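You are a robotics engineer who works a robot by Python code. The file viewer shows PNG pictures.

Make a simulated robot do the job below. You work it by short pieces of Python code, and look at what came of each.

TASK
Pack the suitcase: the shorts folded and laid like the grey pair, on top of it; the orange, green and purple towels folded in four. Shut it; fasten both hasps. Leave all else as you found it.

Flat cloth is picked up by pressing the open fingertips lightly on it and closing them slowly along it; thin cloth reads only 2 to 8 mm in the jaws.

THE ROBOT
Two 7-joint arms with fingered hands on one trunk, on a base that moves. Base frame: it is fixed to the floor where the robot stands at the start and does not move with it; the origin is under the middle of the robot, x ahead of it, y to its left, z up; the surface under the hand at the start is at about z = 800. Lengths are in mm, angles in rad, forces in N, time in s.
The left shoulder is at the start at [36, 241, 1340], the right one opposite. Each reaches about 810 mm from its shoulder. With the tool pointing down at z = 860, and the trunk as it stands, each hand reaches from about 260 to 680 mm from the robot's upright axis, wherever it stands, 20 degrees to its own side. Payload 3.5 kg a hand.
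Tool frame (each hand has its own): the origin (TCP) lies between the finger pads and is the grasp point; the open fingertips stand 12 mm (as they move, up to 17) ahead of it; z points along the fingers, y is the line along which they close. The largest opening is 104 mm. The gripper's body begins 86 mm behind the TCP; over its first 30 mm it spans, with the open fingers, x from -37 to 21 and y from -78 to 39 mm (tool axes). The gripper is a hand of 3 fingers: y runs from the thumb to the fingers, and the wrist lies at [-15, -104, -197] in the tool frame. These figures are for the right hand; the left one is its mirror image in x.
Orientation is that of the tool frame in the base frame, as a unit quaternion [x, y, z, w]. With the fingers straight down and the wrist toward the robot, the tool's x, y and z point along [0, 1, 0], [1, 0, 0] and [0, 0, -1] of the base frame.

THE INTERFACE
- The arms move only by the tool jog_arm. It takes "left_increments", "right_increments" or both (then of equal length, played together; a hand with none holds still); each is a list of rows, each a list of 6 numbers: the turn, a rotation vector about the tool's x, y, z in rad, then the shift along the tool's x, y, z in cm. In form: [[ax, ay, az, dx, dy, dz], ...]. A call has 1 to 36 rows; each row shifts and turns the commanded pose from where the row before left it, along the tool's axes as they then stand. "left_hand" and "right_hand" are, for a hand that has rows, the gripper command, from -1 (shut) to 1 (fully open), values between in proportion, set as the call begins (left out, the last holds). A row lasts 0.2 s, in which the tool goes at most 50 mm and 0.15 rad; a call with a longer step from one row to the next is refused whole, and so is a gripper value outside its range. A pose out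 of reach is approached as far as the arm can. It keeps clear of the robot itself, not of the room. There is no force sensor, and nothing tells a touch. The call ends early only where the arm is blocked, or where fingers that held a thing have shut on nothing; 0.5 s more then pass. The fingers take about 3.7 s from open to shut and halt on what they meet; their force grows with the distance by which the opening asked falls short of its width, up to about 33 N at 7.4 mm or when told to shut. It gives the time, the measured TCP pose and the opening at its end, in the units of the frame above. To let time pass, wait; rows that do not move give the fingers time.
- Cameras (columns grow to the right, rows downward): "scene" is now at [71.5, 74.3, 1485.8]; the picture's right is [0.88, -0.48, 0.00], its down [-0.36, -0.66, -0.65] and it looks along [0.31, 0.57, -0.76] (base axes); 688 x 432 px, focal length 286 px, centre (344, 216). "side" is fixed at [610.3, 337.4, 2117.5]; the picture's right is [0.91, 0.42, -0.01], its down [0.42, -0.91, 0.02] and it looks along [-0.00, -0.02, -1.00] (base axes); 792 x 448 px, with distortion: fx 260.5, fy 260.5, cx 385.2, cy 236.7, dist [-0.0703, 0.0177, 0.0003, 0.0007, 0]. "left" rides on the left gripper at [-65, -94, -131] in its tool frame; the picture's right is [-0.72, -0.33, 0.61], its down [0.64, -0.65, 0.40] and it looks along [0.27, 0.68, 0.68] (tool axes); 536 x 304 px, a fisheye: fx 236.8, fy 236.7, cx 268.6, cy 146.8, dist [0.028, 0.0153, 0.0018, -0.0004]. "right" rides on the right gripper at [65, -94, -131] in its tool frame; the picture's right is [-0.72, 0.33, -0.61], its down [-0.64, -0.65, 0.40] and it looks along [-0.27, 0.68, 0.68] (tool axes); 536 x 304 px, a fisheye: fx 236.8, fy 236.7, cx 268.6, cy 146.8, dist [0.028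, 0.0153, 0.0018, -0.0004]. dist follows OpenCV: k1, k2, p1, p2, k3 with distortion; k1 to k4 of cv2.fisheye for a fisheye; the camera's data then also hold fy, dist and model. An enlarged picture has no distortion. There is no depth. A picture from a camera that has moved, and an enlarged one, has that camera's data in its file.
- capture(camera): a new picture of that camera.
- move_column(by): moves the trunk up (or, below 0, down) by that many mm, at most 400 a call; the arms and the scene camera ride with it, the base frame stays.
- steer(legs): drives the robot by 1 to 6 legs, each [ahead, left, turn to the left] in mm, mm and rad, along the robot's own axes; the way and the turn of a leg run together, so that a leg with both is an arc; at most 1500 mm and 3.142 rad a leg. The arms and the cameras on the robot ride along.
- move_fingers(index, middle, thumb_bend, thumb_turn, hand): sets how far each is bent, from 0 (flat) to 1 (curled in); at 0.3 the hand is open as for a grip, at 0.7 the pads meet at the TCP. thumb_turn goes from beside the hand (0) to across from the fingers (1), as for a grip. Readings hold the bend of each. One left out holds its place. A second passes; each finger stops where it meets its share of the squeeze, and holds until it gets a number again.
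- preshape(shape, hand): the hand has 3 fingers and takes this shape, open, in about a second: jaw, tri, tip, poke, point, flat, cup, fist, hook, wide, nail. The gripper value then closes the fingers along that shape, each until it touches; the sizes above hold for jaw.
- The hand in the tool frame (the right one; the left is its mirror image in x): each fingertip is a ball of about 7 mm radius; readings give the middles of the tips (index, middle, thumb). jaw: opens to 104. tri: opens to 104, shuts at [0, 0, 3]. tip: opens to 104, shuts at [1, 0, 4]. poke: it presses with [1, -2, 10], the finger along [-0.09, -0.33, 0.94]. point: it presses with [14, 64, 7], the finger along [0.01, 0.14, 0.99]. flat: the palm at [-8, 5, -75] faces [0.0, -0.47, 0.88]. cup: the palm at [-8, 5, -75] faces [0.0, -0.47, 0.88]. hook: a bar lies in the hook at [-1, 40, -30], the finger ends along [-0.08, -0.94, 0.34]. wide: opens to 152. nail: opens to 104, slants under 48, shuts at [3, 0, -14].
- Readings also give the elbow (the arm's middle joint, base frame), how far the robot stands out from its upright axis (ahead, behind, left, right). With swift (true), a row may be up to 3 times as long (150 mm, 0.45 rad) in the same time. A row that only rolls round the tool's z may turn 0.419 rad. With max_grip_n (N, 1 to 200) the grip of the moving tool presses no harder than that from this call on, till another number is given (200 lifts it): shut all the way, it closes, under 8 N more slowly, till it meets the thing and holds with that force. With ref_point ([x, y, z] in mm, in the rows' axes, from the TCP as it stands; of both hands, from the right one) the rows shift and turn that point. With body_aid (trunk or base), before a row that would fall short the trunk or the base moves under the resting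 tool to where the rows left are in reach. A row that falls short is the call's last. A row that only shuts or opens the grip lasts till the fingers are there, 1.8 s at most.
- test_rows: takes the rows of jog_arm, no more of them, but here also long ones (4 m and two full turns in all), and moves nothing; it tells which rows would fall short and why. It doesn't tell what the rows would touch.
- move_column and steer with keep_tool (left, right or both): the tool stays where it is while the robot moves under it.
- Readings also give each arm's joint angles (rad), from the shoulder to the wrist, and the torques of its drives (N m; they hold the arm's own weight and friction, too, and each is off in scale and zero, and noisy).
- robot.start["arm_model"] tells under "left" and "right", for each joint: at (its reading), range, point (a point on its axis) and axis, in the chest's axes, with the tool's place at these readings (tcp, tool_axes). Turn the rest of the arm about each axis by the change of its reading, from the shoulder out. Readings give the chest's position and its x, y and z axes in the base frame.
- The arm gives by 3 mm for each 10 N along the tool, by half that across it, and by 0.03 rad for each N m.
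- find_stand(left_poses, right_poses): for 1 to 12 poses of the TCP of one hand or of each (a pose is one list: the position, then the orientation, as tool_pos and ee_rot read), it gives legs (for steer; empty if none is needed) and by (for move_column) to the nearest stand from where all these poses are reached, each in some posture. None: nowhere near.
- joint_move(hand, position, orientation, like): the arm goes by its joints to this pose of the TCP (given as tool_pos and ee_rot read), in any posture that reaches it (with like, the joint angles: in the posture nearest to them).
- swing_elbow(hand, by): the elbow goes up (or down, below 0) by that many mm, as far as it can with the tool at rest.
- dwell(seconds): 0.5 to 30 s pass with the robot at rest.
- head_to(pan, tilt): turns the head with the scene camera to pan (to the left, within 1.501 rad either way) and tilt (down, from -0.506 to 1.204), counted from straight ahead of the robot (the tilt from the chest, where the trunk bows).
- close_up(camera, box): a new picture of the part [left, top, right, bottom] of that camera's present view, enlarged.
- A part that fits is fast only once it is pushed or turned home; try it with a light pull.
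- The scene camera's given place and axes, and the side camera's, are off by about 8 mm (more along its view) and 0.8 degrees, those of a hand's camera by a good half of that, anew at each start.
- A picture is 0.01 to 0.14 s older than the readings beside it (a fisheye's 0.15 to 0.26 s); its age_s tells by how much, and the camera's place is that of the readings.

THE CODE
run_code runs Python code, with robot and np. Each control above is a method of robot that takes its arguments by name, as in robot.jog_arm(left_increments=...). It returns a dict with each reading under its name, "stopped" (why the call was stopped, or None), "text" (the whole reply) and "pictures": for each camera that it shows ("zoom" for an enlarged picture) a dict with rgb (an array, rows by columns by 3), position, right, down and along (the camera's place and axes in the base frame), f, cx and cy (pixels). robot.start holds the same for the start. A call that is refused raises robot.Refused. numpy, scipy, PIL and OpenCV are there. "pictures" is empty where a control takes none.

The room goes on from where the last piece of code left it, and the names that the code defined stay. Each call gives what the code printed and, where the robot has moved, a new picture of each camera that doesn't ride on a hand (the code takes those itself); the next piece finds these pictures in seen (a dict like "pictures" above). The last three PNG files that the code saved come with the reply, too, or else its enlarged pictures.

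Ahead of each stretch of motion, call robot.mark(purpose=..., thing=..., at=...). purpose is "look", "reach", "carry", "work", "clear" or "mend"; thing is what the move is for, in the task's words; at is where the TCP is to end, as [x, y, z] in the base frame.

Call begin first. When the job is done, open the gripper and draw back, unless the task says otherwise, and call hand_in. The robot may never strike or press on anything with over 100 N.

Request:
begin()

```text
The code runs in /workdir/runs/start0.
time_s: 0.0
left_tool_pos: [303.7, 395.8, 1213.6]
left_ee_rot: [0.707, 0.707, -0.001, 0.001]
left_opening: 103.7
left_shape: jaw
left_bend: [0.3, 0.3, 0.3, 0.97]
left_fingertips: [[-6.8, 58.0, 2.9], [11.0, 59.0, 4.2], [0.0, -58.7, 2.3]]
left_joint angles: [-0.117, 1.058, 0.841, 2.47, 1.325, -1.819, 0.489]
left_joint torques: [3.1, 10.97, 3.29, 0.72, -0.24, 0.5, 0.03]
left_elbow: [34.0, 514.0, 1209.0]
right_tool_pos: [408.0, 36.1, 1162.4]
right_ee_rot: [0.707, 0.708, 0.0, 0.0]
right_opening: 103.7
right_shape: jaw
right_bend: [0.3, 0.3, 0.3, 0.97]
right_fingertips: [[6.0, 58.1, 3.0], [-11.1, 58.7, 3.8], [0.3, -59.2, 1.3]]
right_joint angles: [1.663, 0.148, -1.546, 1.946, 0.99, -1.716, 1.745]
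right_joint torques: [12.5, 1.22, 7.14, 0.42, -0.65, -0.02, 0.13]
right_elbow: [338.0, -257.0, 1355.0]
trunk travel left (down, up): [-435.0, 319.0]
robot x, y, heading: [-1.7, -2.6, 0.005]
stands out: [480.0, 240.0, 590.0, 310.0]
chest position: [16.2, 0.0, 1341.0]
chest axes: [[0.999, 0.0, -0.045], [0.0, 1.0, 0.0], [0.045, 0.0, 0.999]]
head pan, tilt: [1.072, 0.859]
at 0 s; pictures: scene, side
```

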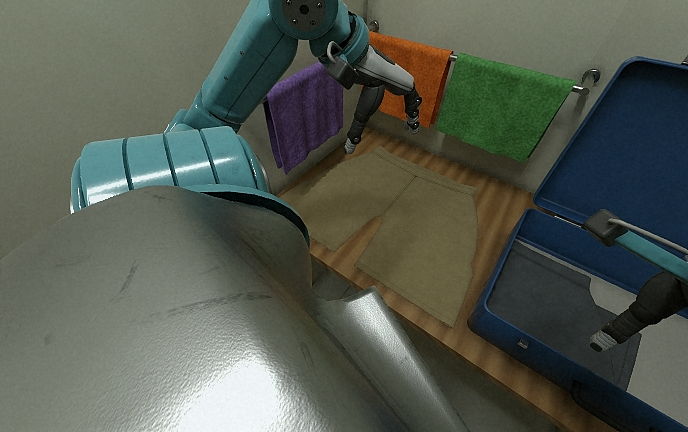

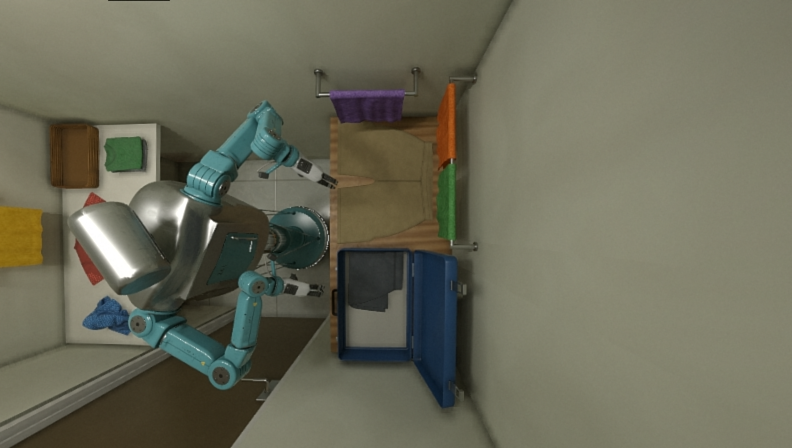

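```python
import numpy as np, cv2
from PIL import Image
print(robot.start.keys())
print(robot.start['arm_model'])
for k,v in robot.start['pictures'].items():
    print(k,{a:(b if a!='rgb' else b.shape) for a,b in v.items()})
r=robot.close_up(camera='side',box=[300,50,500,250])
Image.fromarray(r['pictures']['zoom']['rgb']).save('a.png')
print(r['text'])
print({a:(b if a!='rgb' else b.shape) for a,b in r['pictures']['zoom'].items()})
r=robot.close_up(camera='side',box=[300,220,500,420])
Image.fromarray(r['pictures']['zoom']['rgb']).save('b.png')
r=robot.close_up(camera='side',box=[0,100,240,360])
Image.fromarray(r['pictures']['zoom']['rgb']).save('c.png')
```

```text
dict_keys(['stopped', 'text', 'time_s', 'left_tool_pos', 'left_ee_rot', 'left_opening', 'left_shape', 'left_bend', 'left_fingertips', 'left_joint angles', 'left_joint torques', 'left_elbow', 'right_tool_pos', 'right_ee_rot', 'right_opening', 'right_shape', 'right_bend', 'right_fingertips', 'right_joint angles', 'right_joint torques', 'right_elbow', 'trunk travel left (down, up)', 'robot x, y, heading', 'stands out', 'chest position', 'chest axes', 'head pan, tilt', 'pictures', 'arm_model'])
{'left': {'at': [-0.11624, 1.05767, 0.8416, 2.46964, 1.32558, -1.81846, 0.48799], 'range': [[-1.15192, 2.96706], [-0.40143, 2.56563], [-2.56563, 2.56563], [0.03491, 2.51327], [-2.86234, 2.86234], [-2.00713, 2.00713], [-3.00197, 3.00197]], 'point': [[20.0, 173.5, 0.0], [20.0, 240.5, 0.0], [14.8, 319.3, -44.1], [24.0, 513.8, -130.7], [84.4, 497.2, -61.2], [179.7, 411.2, 78.0], [214.8, 411.2, 35.6]], 'axis': [[0.0, -1.0, 0.0], [0.9932, 0.0, -0.116], [0.0569, -0.8712, 0.4875], [0.6733, -0.3271, -0.6631], [-0.5035, 0.454, -0.7351], [-0.3618, -0.8834, -0.2978], [-0.6373, 0.0012, 0.7706]], 'slides': [False, False, False, False, False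, False, False], 'tcp': [293.0, 395.8, -114.3], 'tool_axes': [[0.0006, 1.0, -0.0011], [0.999, -0.0005, 0.0452], [0.0452, -0.0012, -0.999]]}, 'right': {'at': [1.6626, 0.14835, -1.54706, 1.94587, 0.9903, -1.71636, 1.74568], 'range': [[-1.15192, 2.96706], [-0.40143, 2.56563], [-2.56563, 2.56563], [0.03491, 2.51327], [-2.86234, 2.86234], [-2.00713, 2.00713], [-3.00197, 3.00197]], 'point': [[20.0, -173.5, 0.0], [20.0, -240.5, 0.0], [109.1, -253.9, 8.2], [321.2, -256.7, 28.4], [328.9, -163.4, 31.3], [286.1, 21.0, 31.6], [321.2, 21.0, -10.8]], 'axis': [[0.0, -1.0, 0.0], [0.0916, 0.0, -0.9958], [0.9849, -0.1477, 0.0906], [-0.0951, -0.0234, 0.9952], [-0.226, 0.9741, 0.0014], [0.7586, 0.1751, 0.6276], [0.6375, 0.0001, -0.7705]], 'slides': [False, False, False, False, False, False, False], 'tcp': [399.4, 36.1, -160.7], 'tool_axes': [[-0.001, 1.0, -0.0006], [0.999, 0.001, 0.0454], [0.0454, -0.0006, -0.999]]}}
scene {'position': array([  71.5,   74.3, 1485.8]), 'right': array([ 0.8777, -0.4792,  0.    ]), 'down': array([-0.3626, -0.664 , -0.6539]), 'along': array([ 0.3134,  0.5739, -0.7566]), 'f': 285.5, 'cx': 344.0, 'cy': 216.0, 'age_s': 0.104, 'rgb': (432, 688, 3)}
right {'position': array([ 314.4,  100. , 1294.2]), 'right': array([ 0.3285, -0.7181,  0.6135]), 'down': array([-0.6524, -0.6422, -0.4023]), 'along': array([ 0.6829, -0.2681, -0.6795]), 'f': 236.8, 'cx': 268.6, 'cy': 146.8, 'fy': 236.7, 'dist': array([ 0.028 ,  0.0153,  0.0018, -0.0004]), 'model': 'fisheye', 'age_s': 0.228, 'rgb': (304, 536, 3)}
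left {'position': array([ 208.5,  331.6, 1344.4]), 'right': array([-0.3275, -0.7202, -0.6116]), 'down': array([-0.6536,  0.6401, -0.4039]), 'along': array([ 0.6823,  0.2675, -0.6804]), 'f': 236.8, 'cx': 268.6, 'cy': 146.8, 'fy': 236.7, 'dist': array([ 0.028 ,  0.0153,  0.0018, -0.0004]), 'model': 'fisheye', 'age_s': 0.188, 'rgb': (304, 536, 3)}
side {'position': array([ 610.3,  337.4, 2117.5]), 'right': array([ 0.9077,  0.4194, -0.014 ]), 'down': array([ 0.4196, -0.9075,  0.0196]), 'along': array([-0.0045, -0.0236, -0.9997]), 'f': 260.5, 'cx': 385.2, 'cy': 236.7, 'fy': 260.5, 'dist': array([-0.0703,  0.0177,  0.0003,  0.0007,  0.    ]), 'model': 'radial', 'age_s': 0.117, 'rgb': (448, 792, 3)}
2.14 times; it has an f, cx and cy of its own
{'position': array([ 610.3,  337.4, 2117.5]), 'right': array([ 0.9077,  0.4194, -0.014 ]), 'down': array([ 0.4196, -0.9075,  0.0196]), 'along': array([-0.0045, -0.0236, -0.9997]), 'f': 558.1, 'cx': 362.8, 'cy': 418.2, 'age_s': 0.117, 'rgb': (447, 792, 3)}
at 0 s; pictures: a.png, b.png, c.png
```

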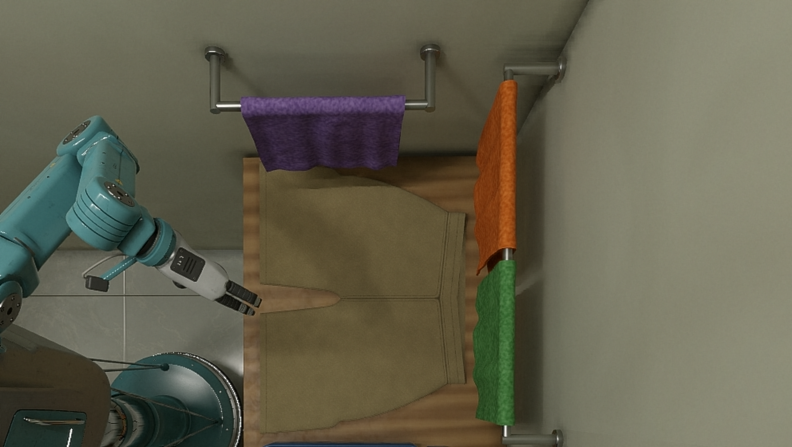

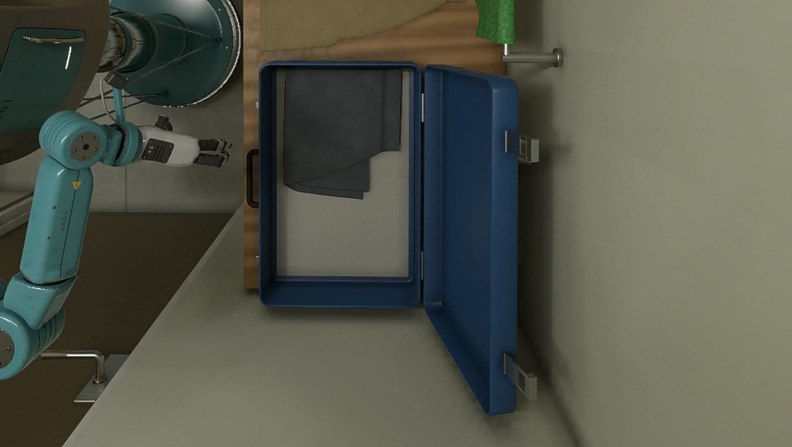

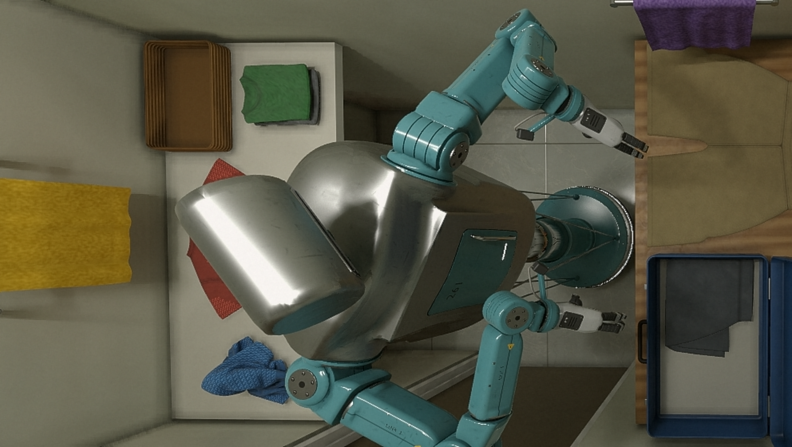

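```python
def cu(cam,box,name=None):
    r=robot.close_up(camera=cam,box=box)
    p=r['pictures']['zoom']
    if name: Image.fromarray(p['rgb']).save(name)
    return p
def cap(cam,name=None,scale=1):
    r=robot.capture(camera=cam)
    p=r['pictures'][cam]
    if name:
        im=Image.fromarray(p['rgb'])
        if scale!=1: im=im.resize((int(im.width*scale),int(im.height*scale)),Image.LANCZOS)
        im.save(name)
    return p
z1=cu('side',[320,240,452,330],'a.png')
cap('right','b.png',2); cap('left','c.png',2)
```

```text
at 0 s; pictures: a.png, b.png, c.png
```

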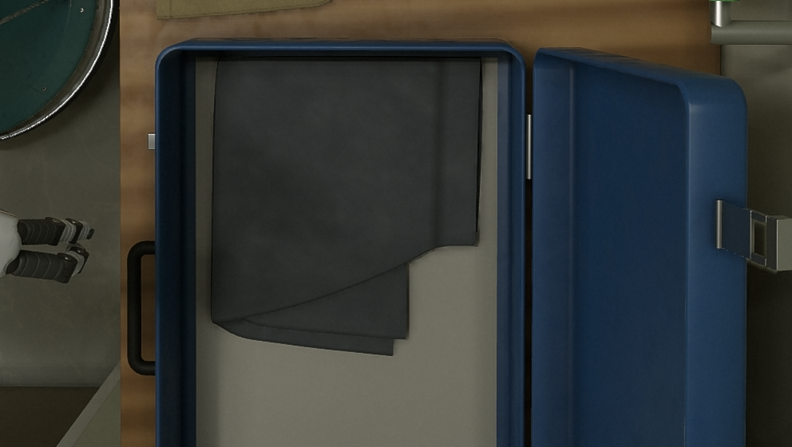

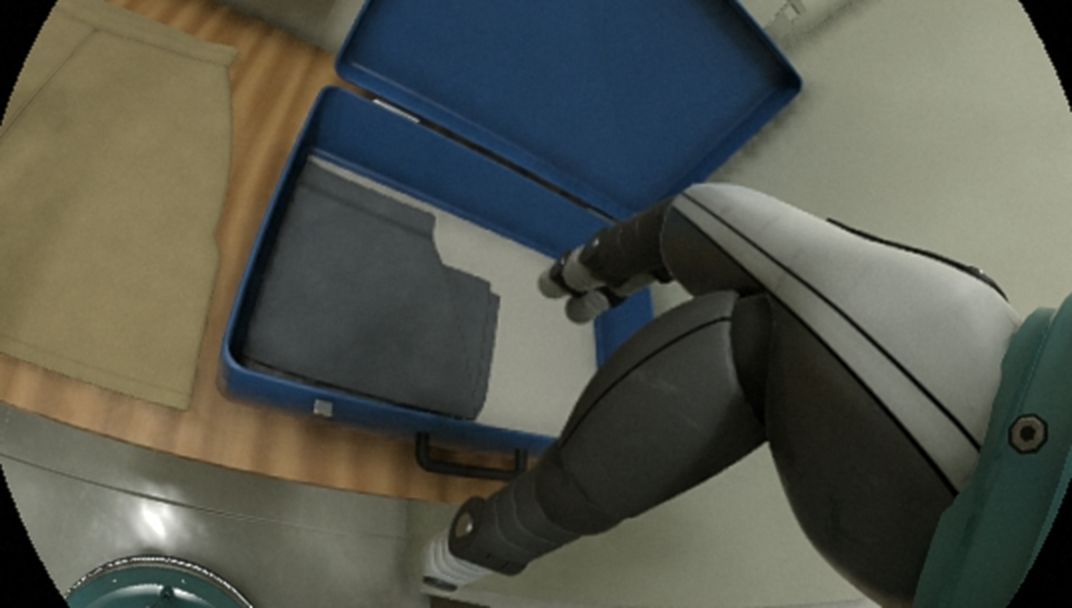

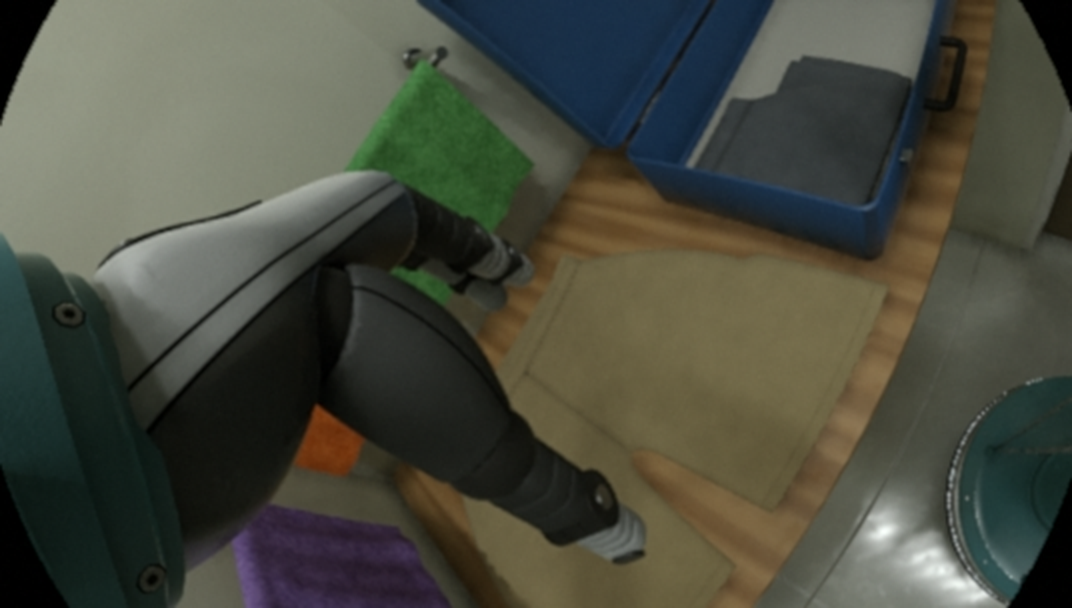

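```python
def ray(p,px):
    px=np.array(px,float)
    fx=p['f']; fy=p.get('fy',fx)
    K=np.array([[fx,0,p['cx']],[0,fy,p['cy']],[0,0,1]])
    m=p.get('model')
    if m=='fisheye':
        xy=cv2.fisheye.undistortPoints(px.reshape(1,1,2),K,np.array(p['dist'],float)).ravel()
    elif m=='radial':
        xy=cv2.undistortPoints(px.reshape(1,1,2),K,np.array(p['dist'],float)).ravel()
    else:
        xy=np.array([(px[0]-p['cx'])/fx,(px[1]-p['cy'])/fy])
    d=xy[0]*np.array(p['right'])+xy[1]*np.array(p['down'])+np.array(p['along'])
    return np.array(p['position'],float),d/np.linalg.norm(d)
def onz(p,px,z):
    o,d=ray(p,px); return o+d*(z-o[2])/d[2]
def proj(p,P):
    P=np.atleast_2d(np.array(P,float))-np.array(p['position'])
    c=np.stack([P@np.array(p['right']),P@np.array(p['down']),P@np.array(p['along'])],1)
    fx=p['f']; fy=p.get('fy',fx)
    K=np.array([[fx,0,p['cx']],[0,fy,p['cy']],[0,0,1]])
    m=p.get('model')
    if m=='fisheye':
        q=cv2.fisheye.projectPoints(c.reshape(-1,1,3),np.zeros(3),np.zeros(3),K,np.array(p['dist'],float))[0]
    elif m=='radial':
        q=cv2.projectPoints(c.reshape(-1,1,3),np.zeros(3),np.zeros(3),K,np.array(p['dist'],float))[0]
    else:
        q=cv2.projectPoints(c.reshape(-1,1,3),np.zeros(3),np.zeros(3),K,np.zeros(5))[0]
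    return q.reshape(-1,2)
def tri(*obs):
    A=np.zeros((3,3)); b=np.zeros(3); rs=[]
    for p,px in obs:
        o,d=ray(p,px); M=np.eye(3)-np.outer(d,d); A+=M; b+=M@o; rs.append((o,M))
    X=np.linalg.solve(A,b)
    return X,[round(float(np.linalg.norm(M@(X-o))),1) for o,M in rs]
np.set_printoptions(precision=1,suppress=True)
sA=cu('scene',[250,20,480,220],'a.png')
sB=cu('scene',[420,20,688,220],'b.png')
sC=cu('scene',[420,200,688,432],'c.png')
```

```text
at 0 s; pictures: a.png, b.png, c.png
```

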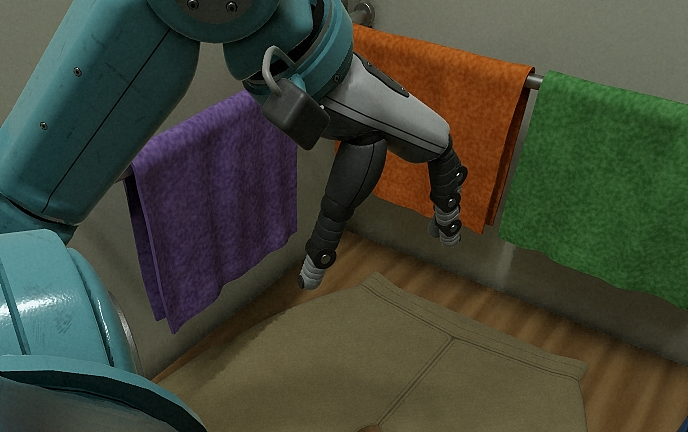

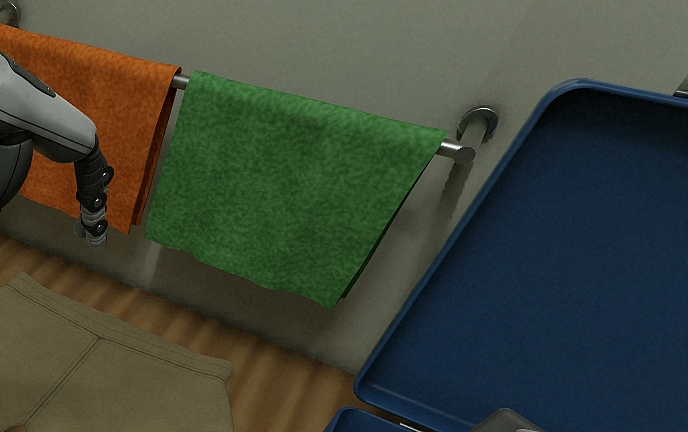

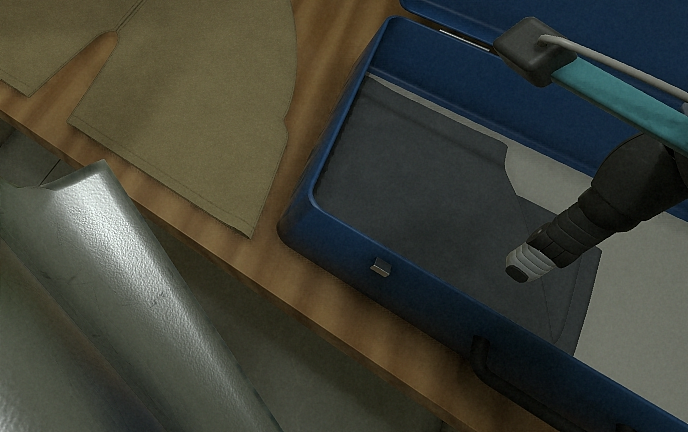

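```python
tA=cu('side',[320,60,490,156],'a.png')
tB=cu('side',[320,150,490,246],'b.png')
tC=cu('side',[320,320,490,416],'c.png')
```

```text
at 0 s; pictures: a.png, b.png, c.png
```

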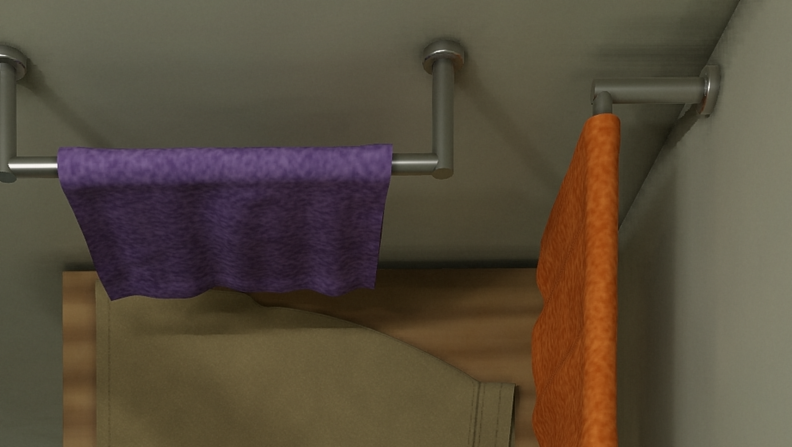

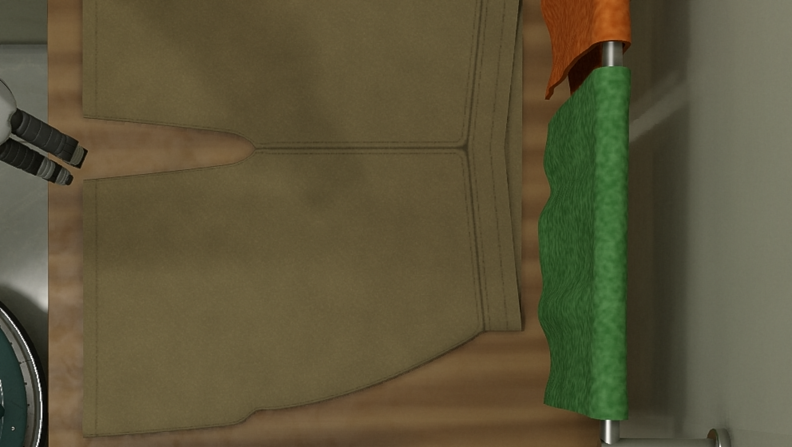

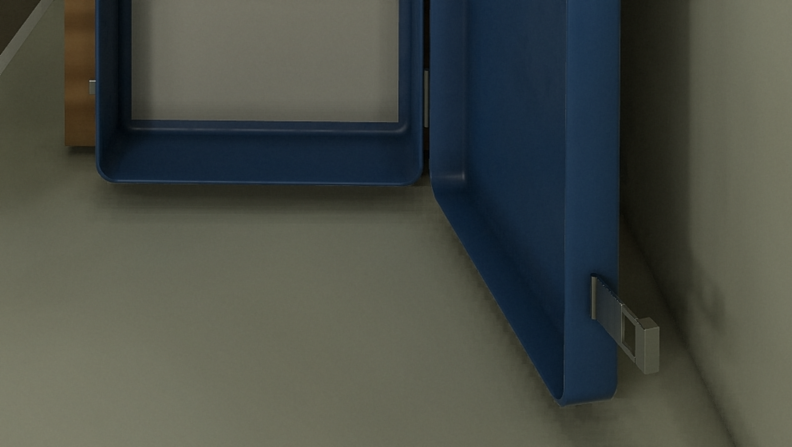

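```python
hR=cap('right'); hL=cap('left')
th=np.arctan2(0.4194,0.9077)
def T(P):
    P=np.array(P,float); c,s=np.cos(th),np.sin(th)
    return np.array([c*P[0]+s*P[1],-s*P[0]+c*P[1],P[2]])
def B(Q):
    Q=np.array(Q,float); c,s=np.cos(th),np.sin(th)
    return np.array([c*Q[0]-s*Q[1],s*Q[0]+c*Q[1],Q[2]])
def show(n,*obs):
    X,e=tri(*obs); print(n,'base',X,'T',T(X),e); return X
h=lambda x,y:((x+.5)/2-.5,(y+.5)/2-.5)
show('crotch',(tB,(254,150)),(sC,(116,31)),(hL,h(633,451)))
show('crotch',(tB,(254,150)),(sC,(116,31)))
show('hemRo',(tB,(85,436)),(sC,(251,238)),(hL,h(887,288)),(hR,h(188,409)))
show('hemRo',(tB,(85,436)),(sC,(251,238)))
show('hemRo',(hL,h(887,288)),(hR,h(188,409)))
show('hemRi',(tB,(85,180)),(sC,(68,122)),(hL,h(775,509)))
show('waistR',(tB,(522,330)),(sA,(587,362)),(hL,h(562,255)),(hR,h(238,48)))
show('waistR',(hL,h(562,255)),(hR,h(238,48)))
show('waistR',(tB,(522,330)),(sA,(587,362)))
show('waistL',(tA,(516,384)),(sA,(377,270)))
show('seam',(tB,(466,148)),(sA,(456,338)),(hL,h(527,373)),(hR,h(97,28)))
show('green top R',(tB,(613,419)),(sB,(445,131)),(hL,h(425,62)))
show('green top L',(tB,(613,67)),(sB,(196,71)))
show('green bot R',(tB,(545,403)),(sB,(334,307)),(hL,h(533,163)))
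show('green bot L',(tB,(548,125)),(sB,(146,237)))
show('orange bot R',(tB,(547,99)),(sB,(128,234)))
show('orange top R',(tB,(615,41)),(sB,(180,66)))
show('purple bot near',(tA,(111,300)),(sA,(174,333)))
show('purple bot far',(tA,(375,289)),(sA,(297,232)))
show('purple top near',(tA,(58,165)),(sA,(131,163)))
show('catchL',(z1,(152,141)),(sC,(381,266)),(hR,h(322,407)),(hL,h(906,156)))
show('catchL',(hR,h(322,407)),(hL,h(906,156)))
show('grey waistR',(z1,(477,244)),(sC,(507,146)),(hR,h(435,215)),(hL,h(731,98)))
show('grey waistR',(hR,h(435,215)),(hL,h(731,98)))
```

```text
crotch base [439.5 529.8 807.1] T [621.2 296.6 807.1] [6.6, 11.7, 12.7]
crotch base [444.1 530.  817.4] T [625.4 294.9 817.4] [6.1, 6.1]
hemRo base [394.4 166.7 811.1] T [427.9 -14.  811.1] [10.1, 15.1, 8.8, 11.5]
hemRo base [404.9 167.5 814.9] T [437.8 -17.7 814.9] [7.5, 7.5]
hemRo base [382.5 167.2 818.1] T [417.4  -8.6 818.1] [0.7, 0.7]
hemRi base [283.  419.3 806.9] T [432.8 262.  806.9] [10.0, 10.4, 13.4]
waistR base [781.9 477.1 815.5] T [909.9 105.1 815.5] [5.7, 19.0, 10.1, 17.4]
waistR base [741.4 463.  840.4] T [867.2 109.3 840.4] [1.2, 1.2]
waistR base [787.3 472.7 832.3] T [913.   98.9 832.3] [5.8, 5.8]
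waistL base [627.8 820.5 840.3] T [914.1 481.5 840.3] [8.9, 8.9]
seam base [643.6 627.6 808.6] T [847.5 299.7 808.6] [8.6, 21.1, 11.5, 18.3]
green top R base [ 832.7  398.  1188. ] T [ 922.8   12.  1188. ] [8.6, 13.3, 12.8]
green top L base [ 716.6  640.8 1204. ] T [ 919.3  281.2 1204. ] [7.2, 7.2]
green bot R base [819.3 400.2 964.7] T [911.6  19.6 964.7] [9.2, 13.4, 11.4]
green bot L base [709.3 640.8 980.9] T [912.6 284.2 980.9] [7.9, 7.9]
orange bot R base [698.1 664.9 975.6] T [912.6 310.8 975.6] [7.1, 7.1]
orange top R base [ 709.2  659.6 1204.8] T [ 920.5  301.3 1204.8] [6.4, 6.4]
purple bot near base [218. 684. 965.] T [484.8 529.5 965. ] [4.3, 4.3]
purple bot far base [458.  797.8 977.6] T [750.4 532.1 977.6] [5.6, 5.6]
purple top near base [ 210.9  697.7 1185.6] T [ 484.1  544.9 1185.6] [5.8, 5.8]
catchL base [452.4  67.9 898.1] T [ 439.1 -128.1  898.1] [9.0, 12.8, 10.2, 7.4]
catchL base [438.5  72.3 910.5] T [ 428.4 -118.3  910.5] [0.3, 0.3]
grey waistR base [792.4  92.9 813.2] T [ 758.3 -248.   813.2] [8.5, 16.5, 12.3, 10.2]
grey waistR base [750.3 100.7 843.2] T [ 723.3 -223.3  843.2] [0.2, 0.2]
at 0 s; pictures: none, as the robot has not moved
```

```python
from scipy.spatial.transform import Rotation as R
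S=robot.start
def tips(S,hand):
    Rm=R.from_quat(S[hand+'_ee_rot']).as_matrix(); p=np.array(S[hand+'_tool_pos'])
    return np.array([p+Rm@np.array(t) for t in S[hand+'_fingertips']])
def overlay(p,pts,name,scale=1,col=(255,0,0)):
    im=p['rgb'].copy()
    if scale!=1: im=cv2.resize(im,None,fx=scale,fy=scale,interpolation=cv2.INTER_CUBIC)
    for q in proj(p,pts):
        q=(q+.5)*scale-.5
        if abs(q).max()<5000: cv2.drawMarker(im,(int(round(q[0])),int(round(q[1]))),col,cv2.MARKER_CROSS,9,1)
    Image.fromarray(im).save(name)
tp=np.vstack([tips(S,'left'),tips(S,'right')])
fA=cu('side',[270,140,402,215]); fB=cu('side',[260,250,392,325]); fC=cu('scene',[325,95,440,167]); fD=cu('scene',[560,300,675,372])
for p in (fA,fB,fC,fD): print(proj(p,tp))
overlay(fA,tp,'a.png',1.5);overlay(fB,tp,'b.png',1.5)
overlay(fC,tp,'c1.png');overlay(fD,tp,'c2.png')
Image.fromarray(np.hstack([np.array(Image.open('c1.png')),np.array(Image.open('c2.png'))])).save('c.png')
import os; os.remove('c1.png'); os.remove('c2.png')
```

```text
[[370.3 291.9]
 [384.5 266.1]
 [198.7 200.2]
 [311.7 867.3]
 [301.9 891.5]
 [141.  799. ]]
[[ 429.3 -358.6]
 [ 443.6 -384.6]
 [ 257.4 -450.6]
 [ 370.6  218.1]
 [ 360.8  242.3]
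 [ 199.5  149.7]]
[[ 483.7  246.3]
 [ 448.4  218.2]
 [ 106.9  353.9]
 [1868.  1169.1]
 [1957.5 1238.8]
 [1551.4 1477.4]]
[[ -922.2  -980.1]
 [ -957.5 -1008.2]
 [-1299.   -872.5]
 [  462.1   -57.3]
 [  551.6    12.4]
 [  145.5   251. ]]
at 0 s; pictures: a.png, b.png, c.png
```

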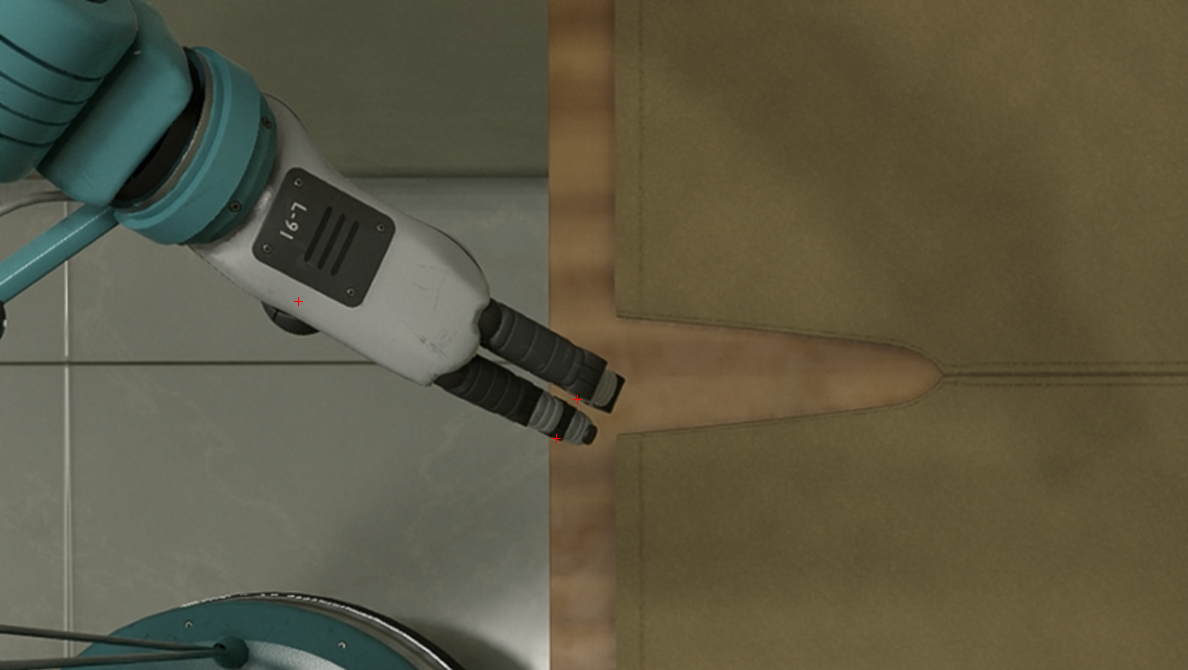

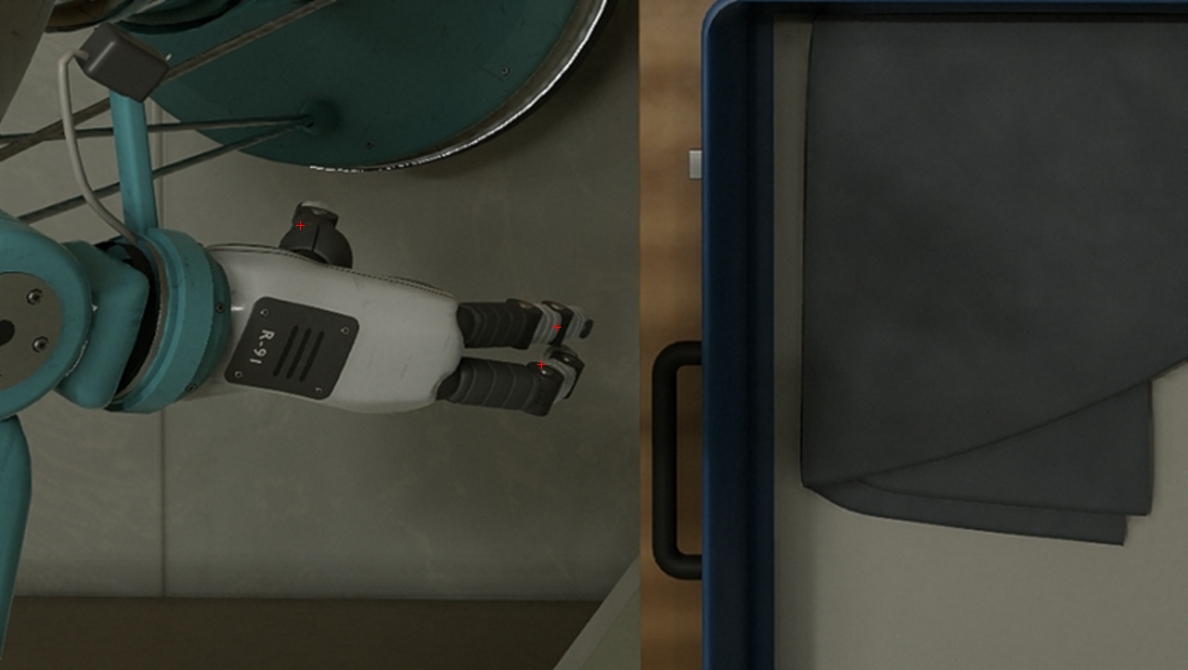

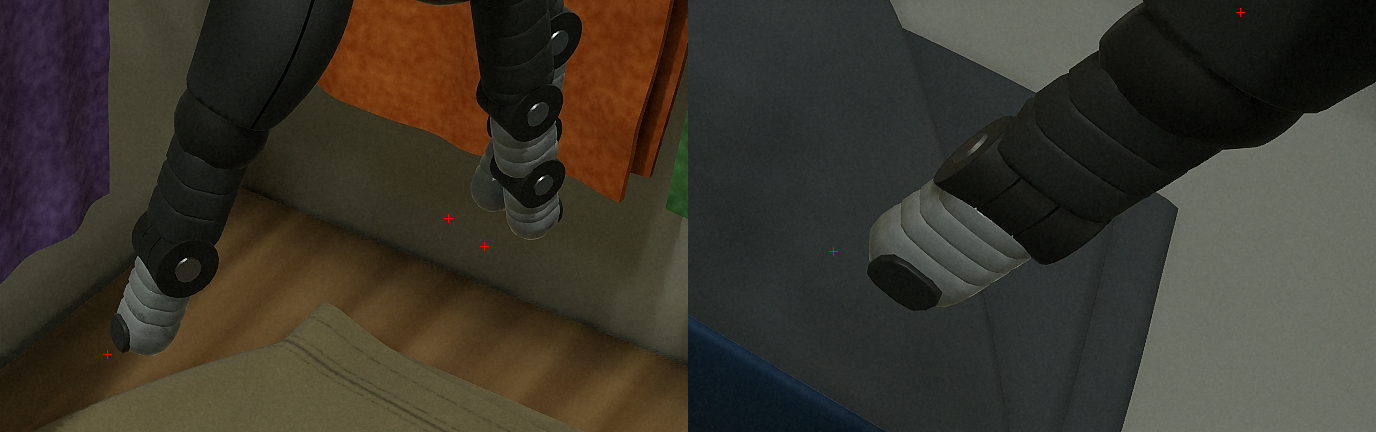

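```python
l1=cu('left',[230,100,470,290]); r1=cu('right',[20,10,280,250]); l2=cu('left',[290,0,520,150])
def sv(p,name,scale=2):
    im=cv2.resize(p['rgb'],None,fx=scale,fy=scale,interpolation=cv2.INTER_CUBIC); Image.fromarray(im).save(name); print(name,p['rgb'].shape,p['f'])
sv(l1,'a.png'); sv(r1,'b.png'); sv(l2,'c.png')
```

```text
a.png (536, 536, 3) 369.2
b.png (536, 536, 3) 187.6
c.png (536, 536, 3) 247.6
at 0 s; pictures: a.png, b.png, c.png
```

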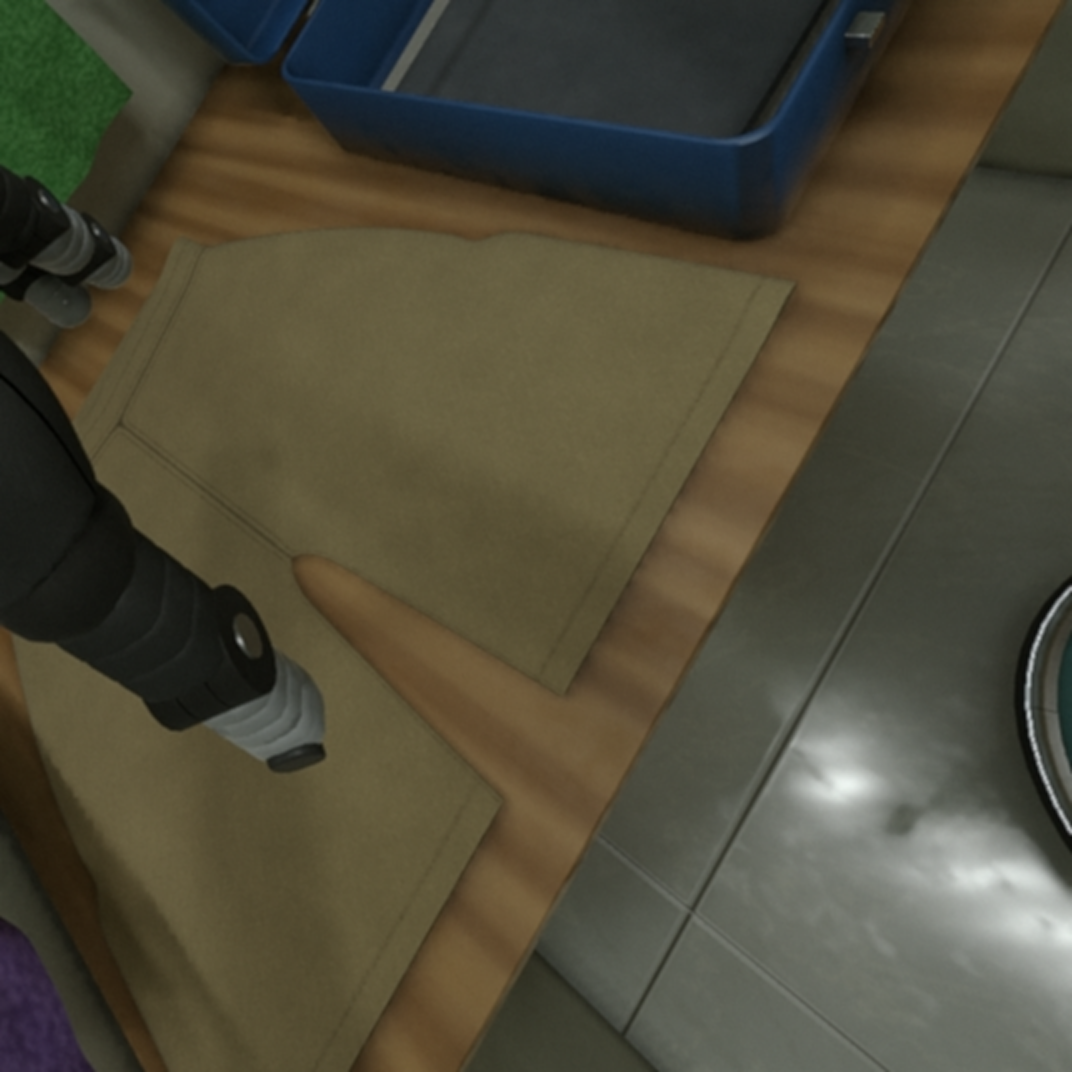

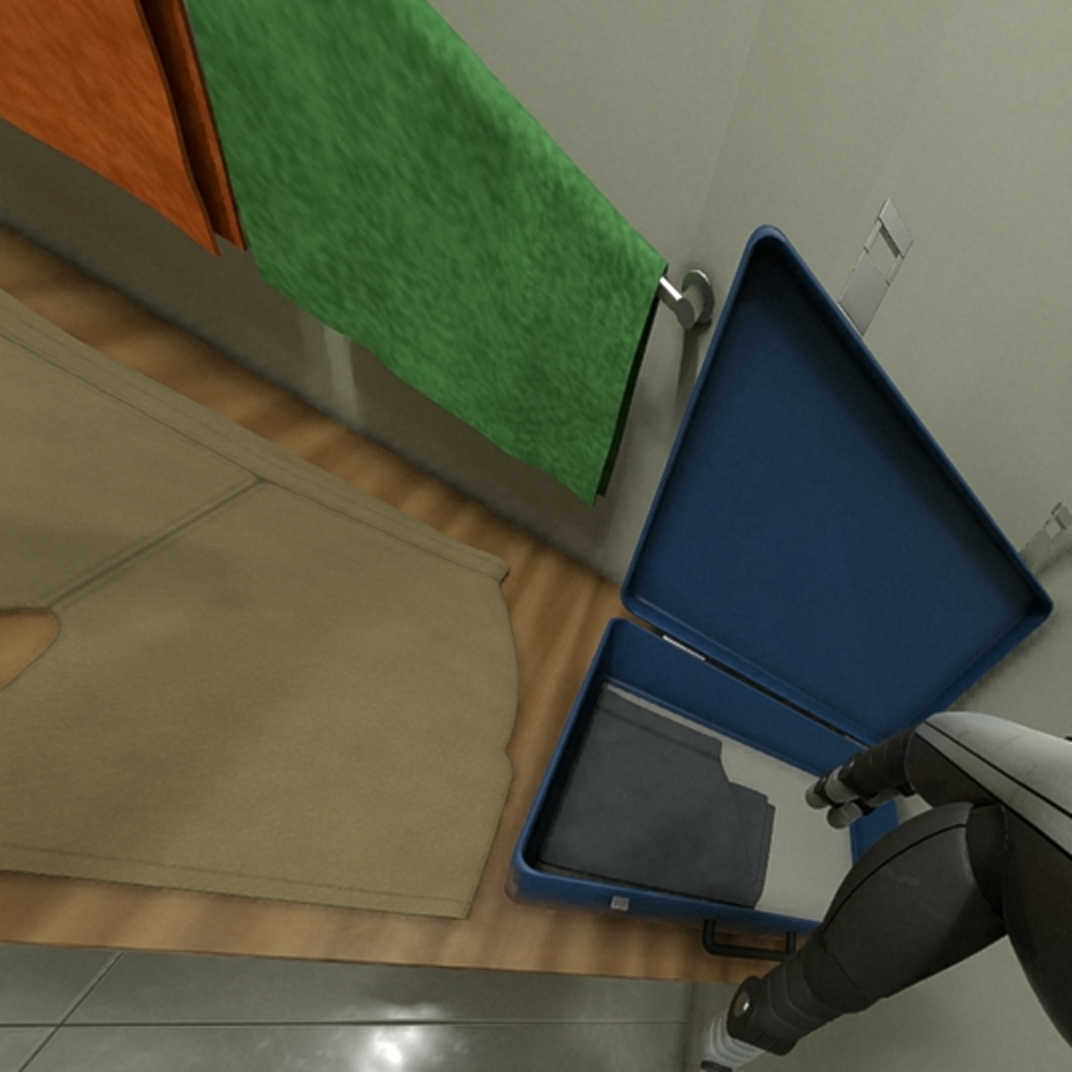

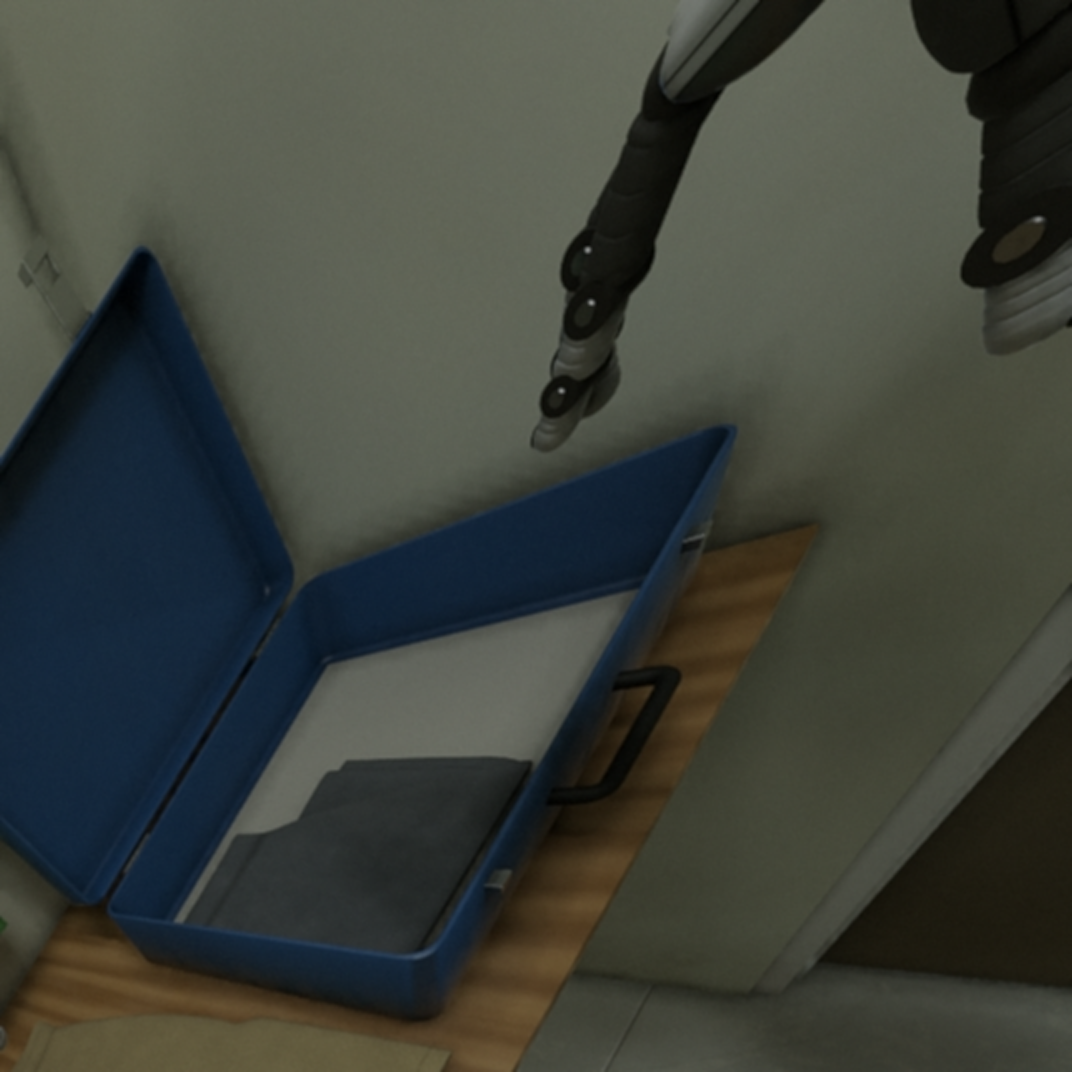

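```python
from scipy.optimize import least_squares
def axes(p): return np.array([p['right'],p['down'],p['along']],float).T
def tag(p,cam,par=None):
    p['cam']=cam; p['Rpar']=axes(par if par is not None else p); return p
for p in (tA,tB,tC,z1,fA,fB): tag(p,'side')
for p in (sA,sB,sC,fC,fD): tag(p,'scene')
tag(hR,'right');tag(hL,'left');tag(l1,'left',hL);tag(l2,'left',hL);tag(r1,'right',hR)
print(np.abs(axes(sC)-axes(S['pictures']['scene'])).max(),np.abs(axes(tA)-axes(S['pictures']['side'])).max())
CAMS=['side','scene','left','right']
COR={c:np.zeros(6) for c in CAMS}
def fix(p,cor=None):
    c=(cor or COR)[p['cam']]; Rp=p['Rpar']
    dR=R.from_rotvec(Rp@c[3:]).as_matrix()
    q=dict(p); q['position']=np.array(p['position'])+Rp@c[:3]
    for k in ('right','down','along'): q[k]=dR@np.array(p[k])
    return q
g=lambda x,y:((x+.5)/1.5-.5,(y+.5)/1.5-.5)
tl=tips(S,'left'); tr=tips(S,'right')
KNOWN=[(tl[0],fC,(532,213),2),(tl[1],fC,(495,186),2),(tl[2],fC,(151,328),2),(tr[2],fD,(227,258),2.5),
 (tl[0],fA,g(583,432),3),(tl[1],fA,g(606,392),3),(tr[0],fB,g(581,322),2.5),(tr[1],fB,g(567,368),3),(tr[2],fB,g(318,215),3),
 (tl[0],l1,h(110,264),2),(tl[1],l1,h(66,303),2),(tl[2],l1,h(292,725),2.5),(tr[0],l2,h(547,434),2),(tr[2],l2,h(1020,322),2.5),
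 (tr[0],r1,h(820,796),2),(tr[1],r1,h(842,815),2),(tr[2],hR,h(447,563),2.5)]
PTS={'crotch':[(tB,(254,150)),(sC,(116,32)),(l1,h(295,560)),(r1,h(53,611))],
'hemRo':[(tB,(85,436)),(sC,(251,238)),(l1,h(795,285)),(r1,h(467,917)),(l2,h(450,1052))],
'hemRi':[(tB,(85,180)),(sC,(68,122)),(l1,h(565,694))],
'hemLi':[(tB,(84,118)),(sC,(28,95)),(l1,h(503,799))],
'waistR':[(tB,(522,330)),(sA,(587,362)),(l1,h(175,237)),(r1,h(508,563))],
'waistL':[(tA,(516,384)),(sA,(377,270))],
'seam':[(tB,(466,148)),(sA,(456,338)),(l1,h(120,425)),(r1,h(262,480))],
'gbotR':[(tB,(545,403)),(sB,(334,307)),(l1,h(132,93)),(r1,h(594,505))],
'obotR':[(tB,(547,99)),(sB,(128,234)),(r1,h(218,255))],
'catchL':[(z1,(152,141)),(sC,(382,264)),(l1,h(868,22)),(r1,h(620,901)),(l2,h(500,878))],
'greyW':[(z1,(477,244)),(sC,(507,146)),(r1,h(722,743)),(l2,h(234,835))],
'greyH':[(z1,(408,338)),(r1,h(768,796)),(l2,h(330,772))],
'tabFR':[(tC,(65,146)),(l2,h(816,525))],
'floorBR':[(tC,(398,122)),(l2,h(327,663))],
'lidTR':[(tC,(563,402)),(l2,h(143,248)),(r1,h(1052,606))],
}
FLAT=['crotch','hemRo','hemRi','hemLi','waistR','waistL','seam']
def BA():
    names=list(PTS)
    X0=np.concatenate([tri(*PTS[n])[0] for n in names])
    def res(x,verbose=False):
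        cor={c:x[6*i:6*i+6]*np.array([1,1,1,.001,.001,.001]) for i,c in enumerate(CAMS)}
        zt=x[24]; X=x[25:].reshape(-1,3); r=[]
        for i,c in enumerate(CAMS):
            sp,sr=(5,8) if i<2 else (3,5)
            r+=list(x[6*i:6*i+3]/(sp*np.array([1,1,1.5])))+list(x[6*i+3:6*i+6]/sr)
        def e(P,p,px):
            q=fix(p,cor); o,d=ray(q,px); w=P-o; v=w-d*(w@d); return v,np.linalg.norm(w)
        for P,p,px,s in KNOWN:
            v,L=e(P,p,px); r+=list(v/s)
            if verbose: print('known',p['cam'],v)
        for n,P in zip(names,X):
            es=[]
            for p,px in PTS[n]:
                v,L=e(P,p,px); r+=list(v/(0.5+L*0.0012)); es.append(np.linalg.norm(v))
            if n in FLAT: r.append((P[2]-zt)/1.5)
            if verbose: print(n,T(P),np.array(es))
        r.append((zt-803)/10)
        return np.array(r)
    x0=np.concatenate([np.zeros(24),[803],X0])
    s=least_squares(res,x0,loss='soft_l1')
    res(s.x,True); print('zt',s.x[24]); print(s.x[:24].reshape(4,6))
    for i,c in enumerate(CAMS): COR[c]=s.x[6*i:6*i+6]*np.array([1,1,1,.001,.001,.001])
BA()
```

```text
0.0 0.0
known scene [ 0.1 -0.3 -0.3]
known scene [ 0.3 -0.2  0.1]
known scene [-0.5  0.5  0.3]
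known scene [0.9 0.2 0.7]
known side [-0.4  0.4  0.1]
known side [-0.7 -0.2  0.2]
known side [-0.1 -1.2  0.4]
known side [-2.2  2.1 -0.4]
known side [ 2.6 -1.3 -0.3]
known left [-0.1 -0.2 -0.2]
known left [-0.4 -0.5 -0.7]
known left [3.6 0.  0.8]
known left [-1.8 -1.1 -0.7]
known left [-1.1 -0.8  0.4]
known right [0.7 1.6 0.1]
known right [ 0.5  1.6 -0.4]
known right [4.7 1.  0.4]
crotch [606.8 299.2 807.4] [0.9 0.9 0.9 1.4]
hemRo [423.4 -13.5 808.5] [0.6 1.  0.8 0.2 0.5]
hemRi [421.8 264.3 808. ] [2.8 1.2 0.1]
hemLi [422.3 335.2 808.7] [1.1 2.6 0.9]
waistR [901.9 107.9 809.5] [4.3 2.1 2.9 0.8]
waistL [903.7 494.8 809.6] [5.5 3.8]
seam [835.3 300.9 807.5] [2.6 2.9 0.7 0.9]
gbotR [898.1  27.8 959.2] [0.3 0.6 1.1 0.7]
obotR [898.  319.  957.8] [0.1 1.  0.6]
catchL [ 435.3 -124.7  901.7] [1.3 0.1 0.6 0.6 0.6]
greyW [ 750.4 -242.5  811.1] [0.6 0.4 1.6 3.5]
greyH [ 678.2 -340.8  809.4] [1.7 0.8 3.1]
tabFR [ 383.6 -576.2  802.4] [1.  0.5]
floorBR [ 770.2 -538.6  812.1] [0.4 0.3]
lidTR [ 870.2 -548.6 1256.2] [0.9 1.1 1.4]
zt 808.4280740674685
[[ -2.9   0.3   7.6  -1.1  -9.4  -3.9]
 [ -1.9  -1.5   5.4 -15.9 -20.    0.1]
 [ -1.8  -0.6   3.3  -4.1  -2.9  -3. ]
 [  0.5  -2.1   6.8  -3.4   3.1   5.2]]
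at 0 s; pictures: none, as the robot has not moved
```

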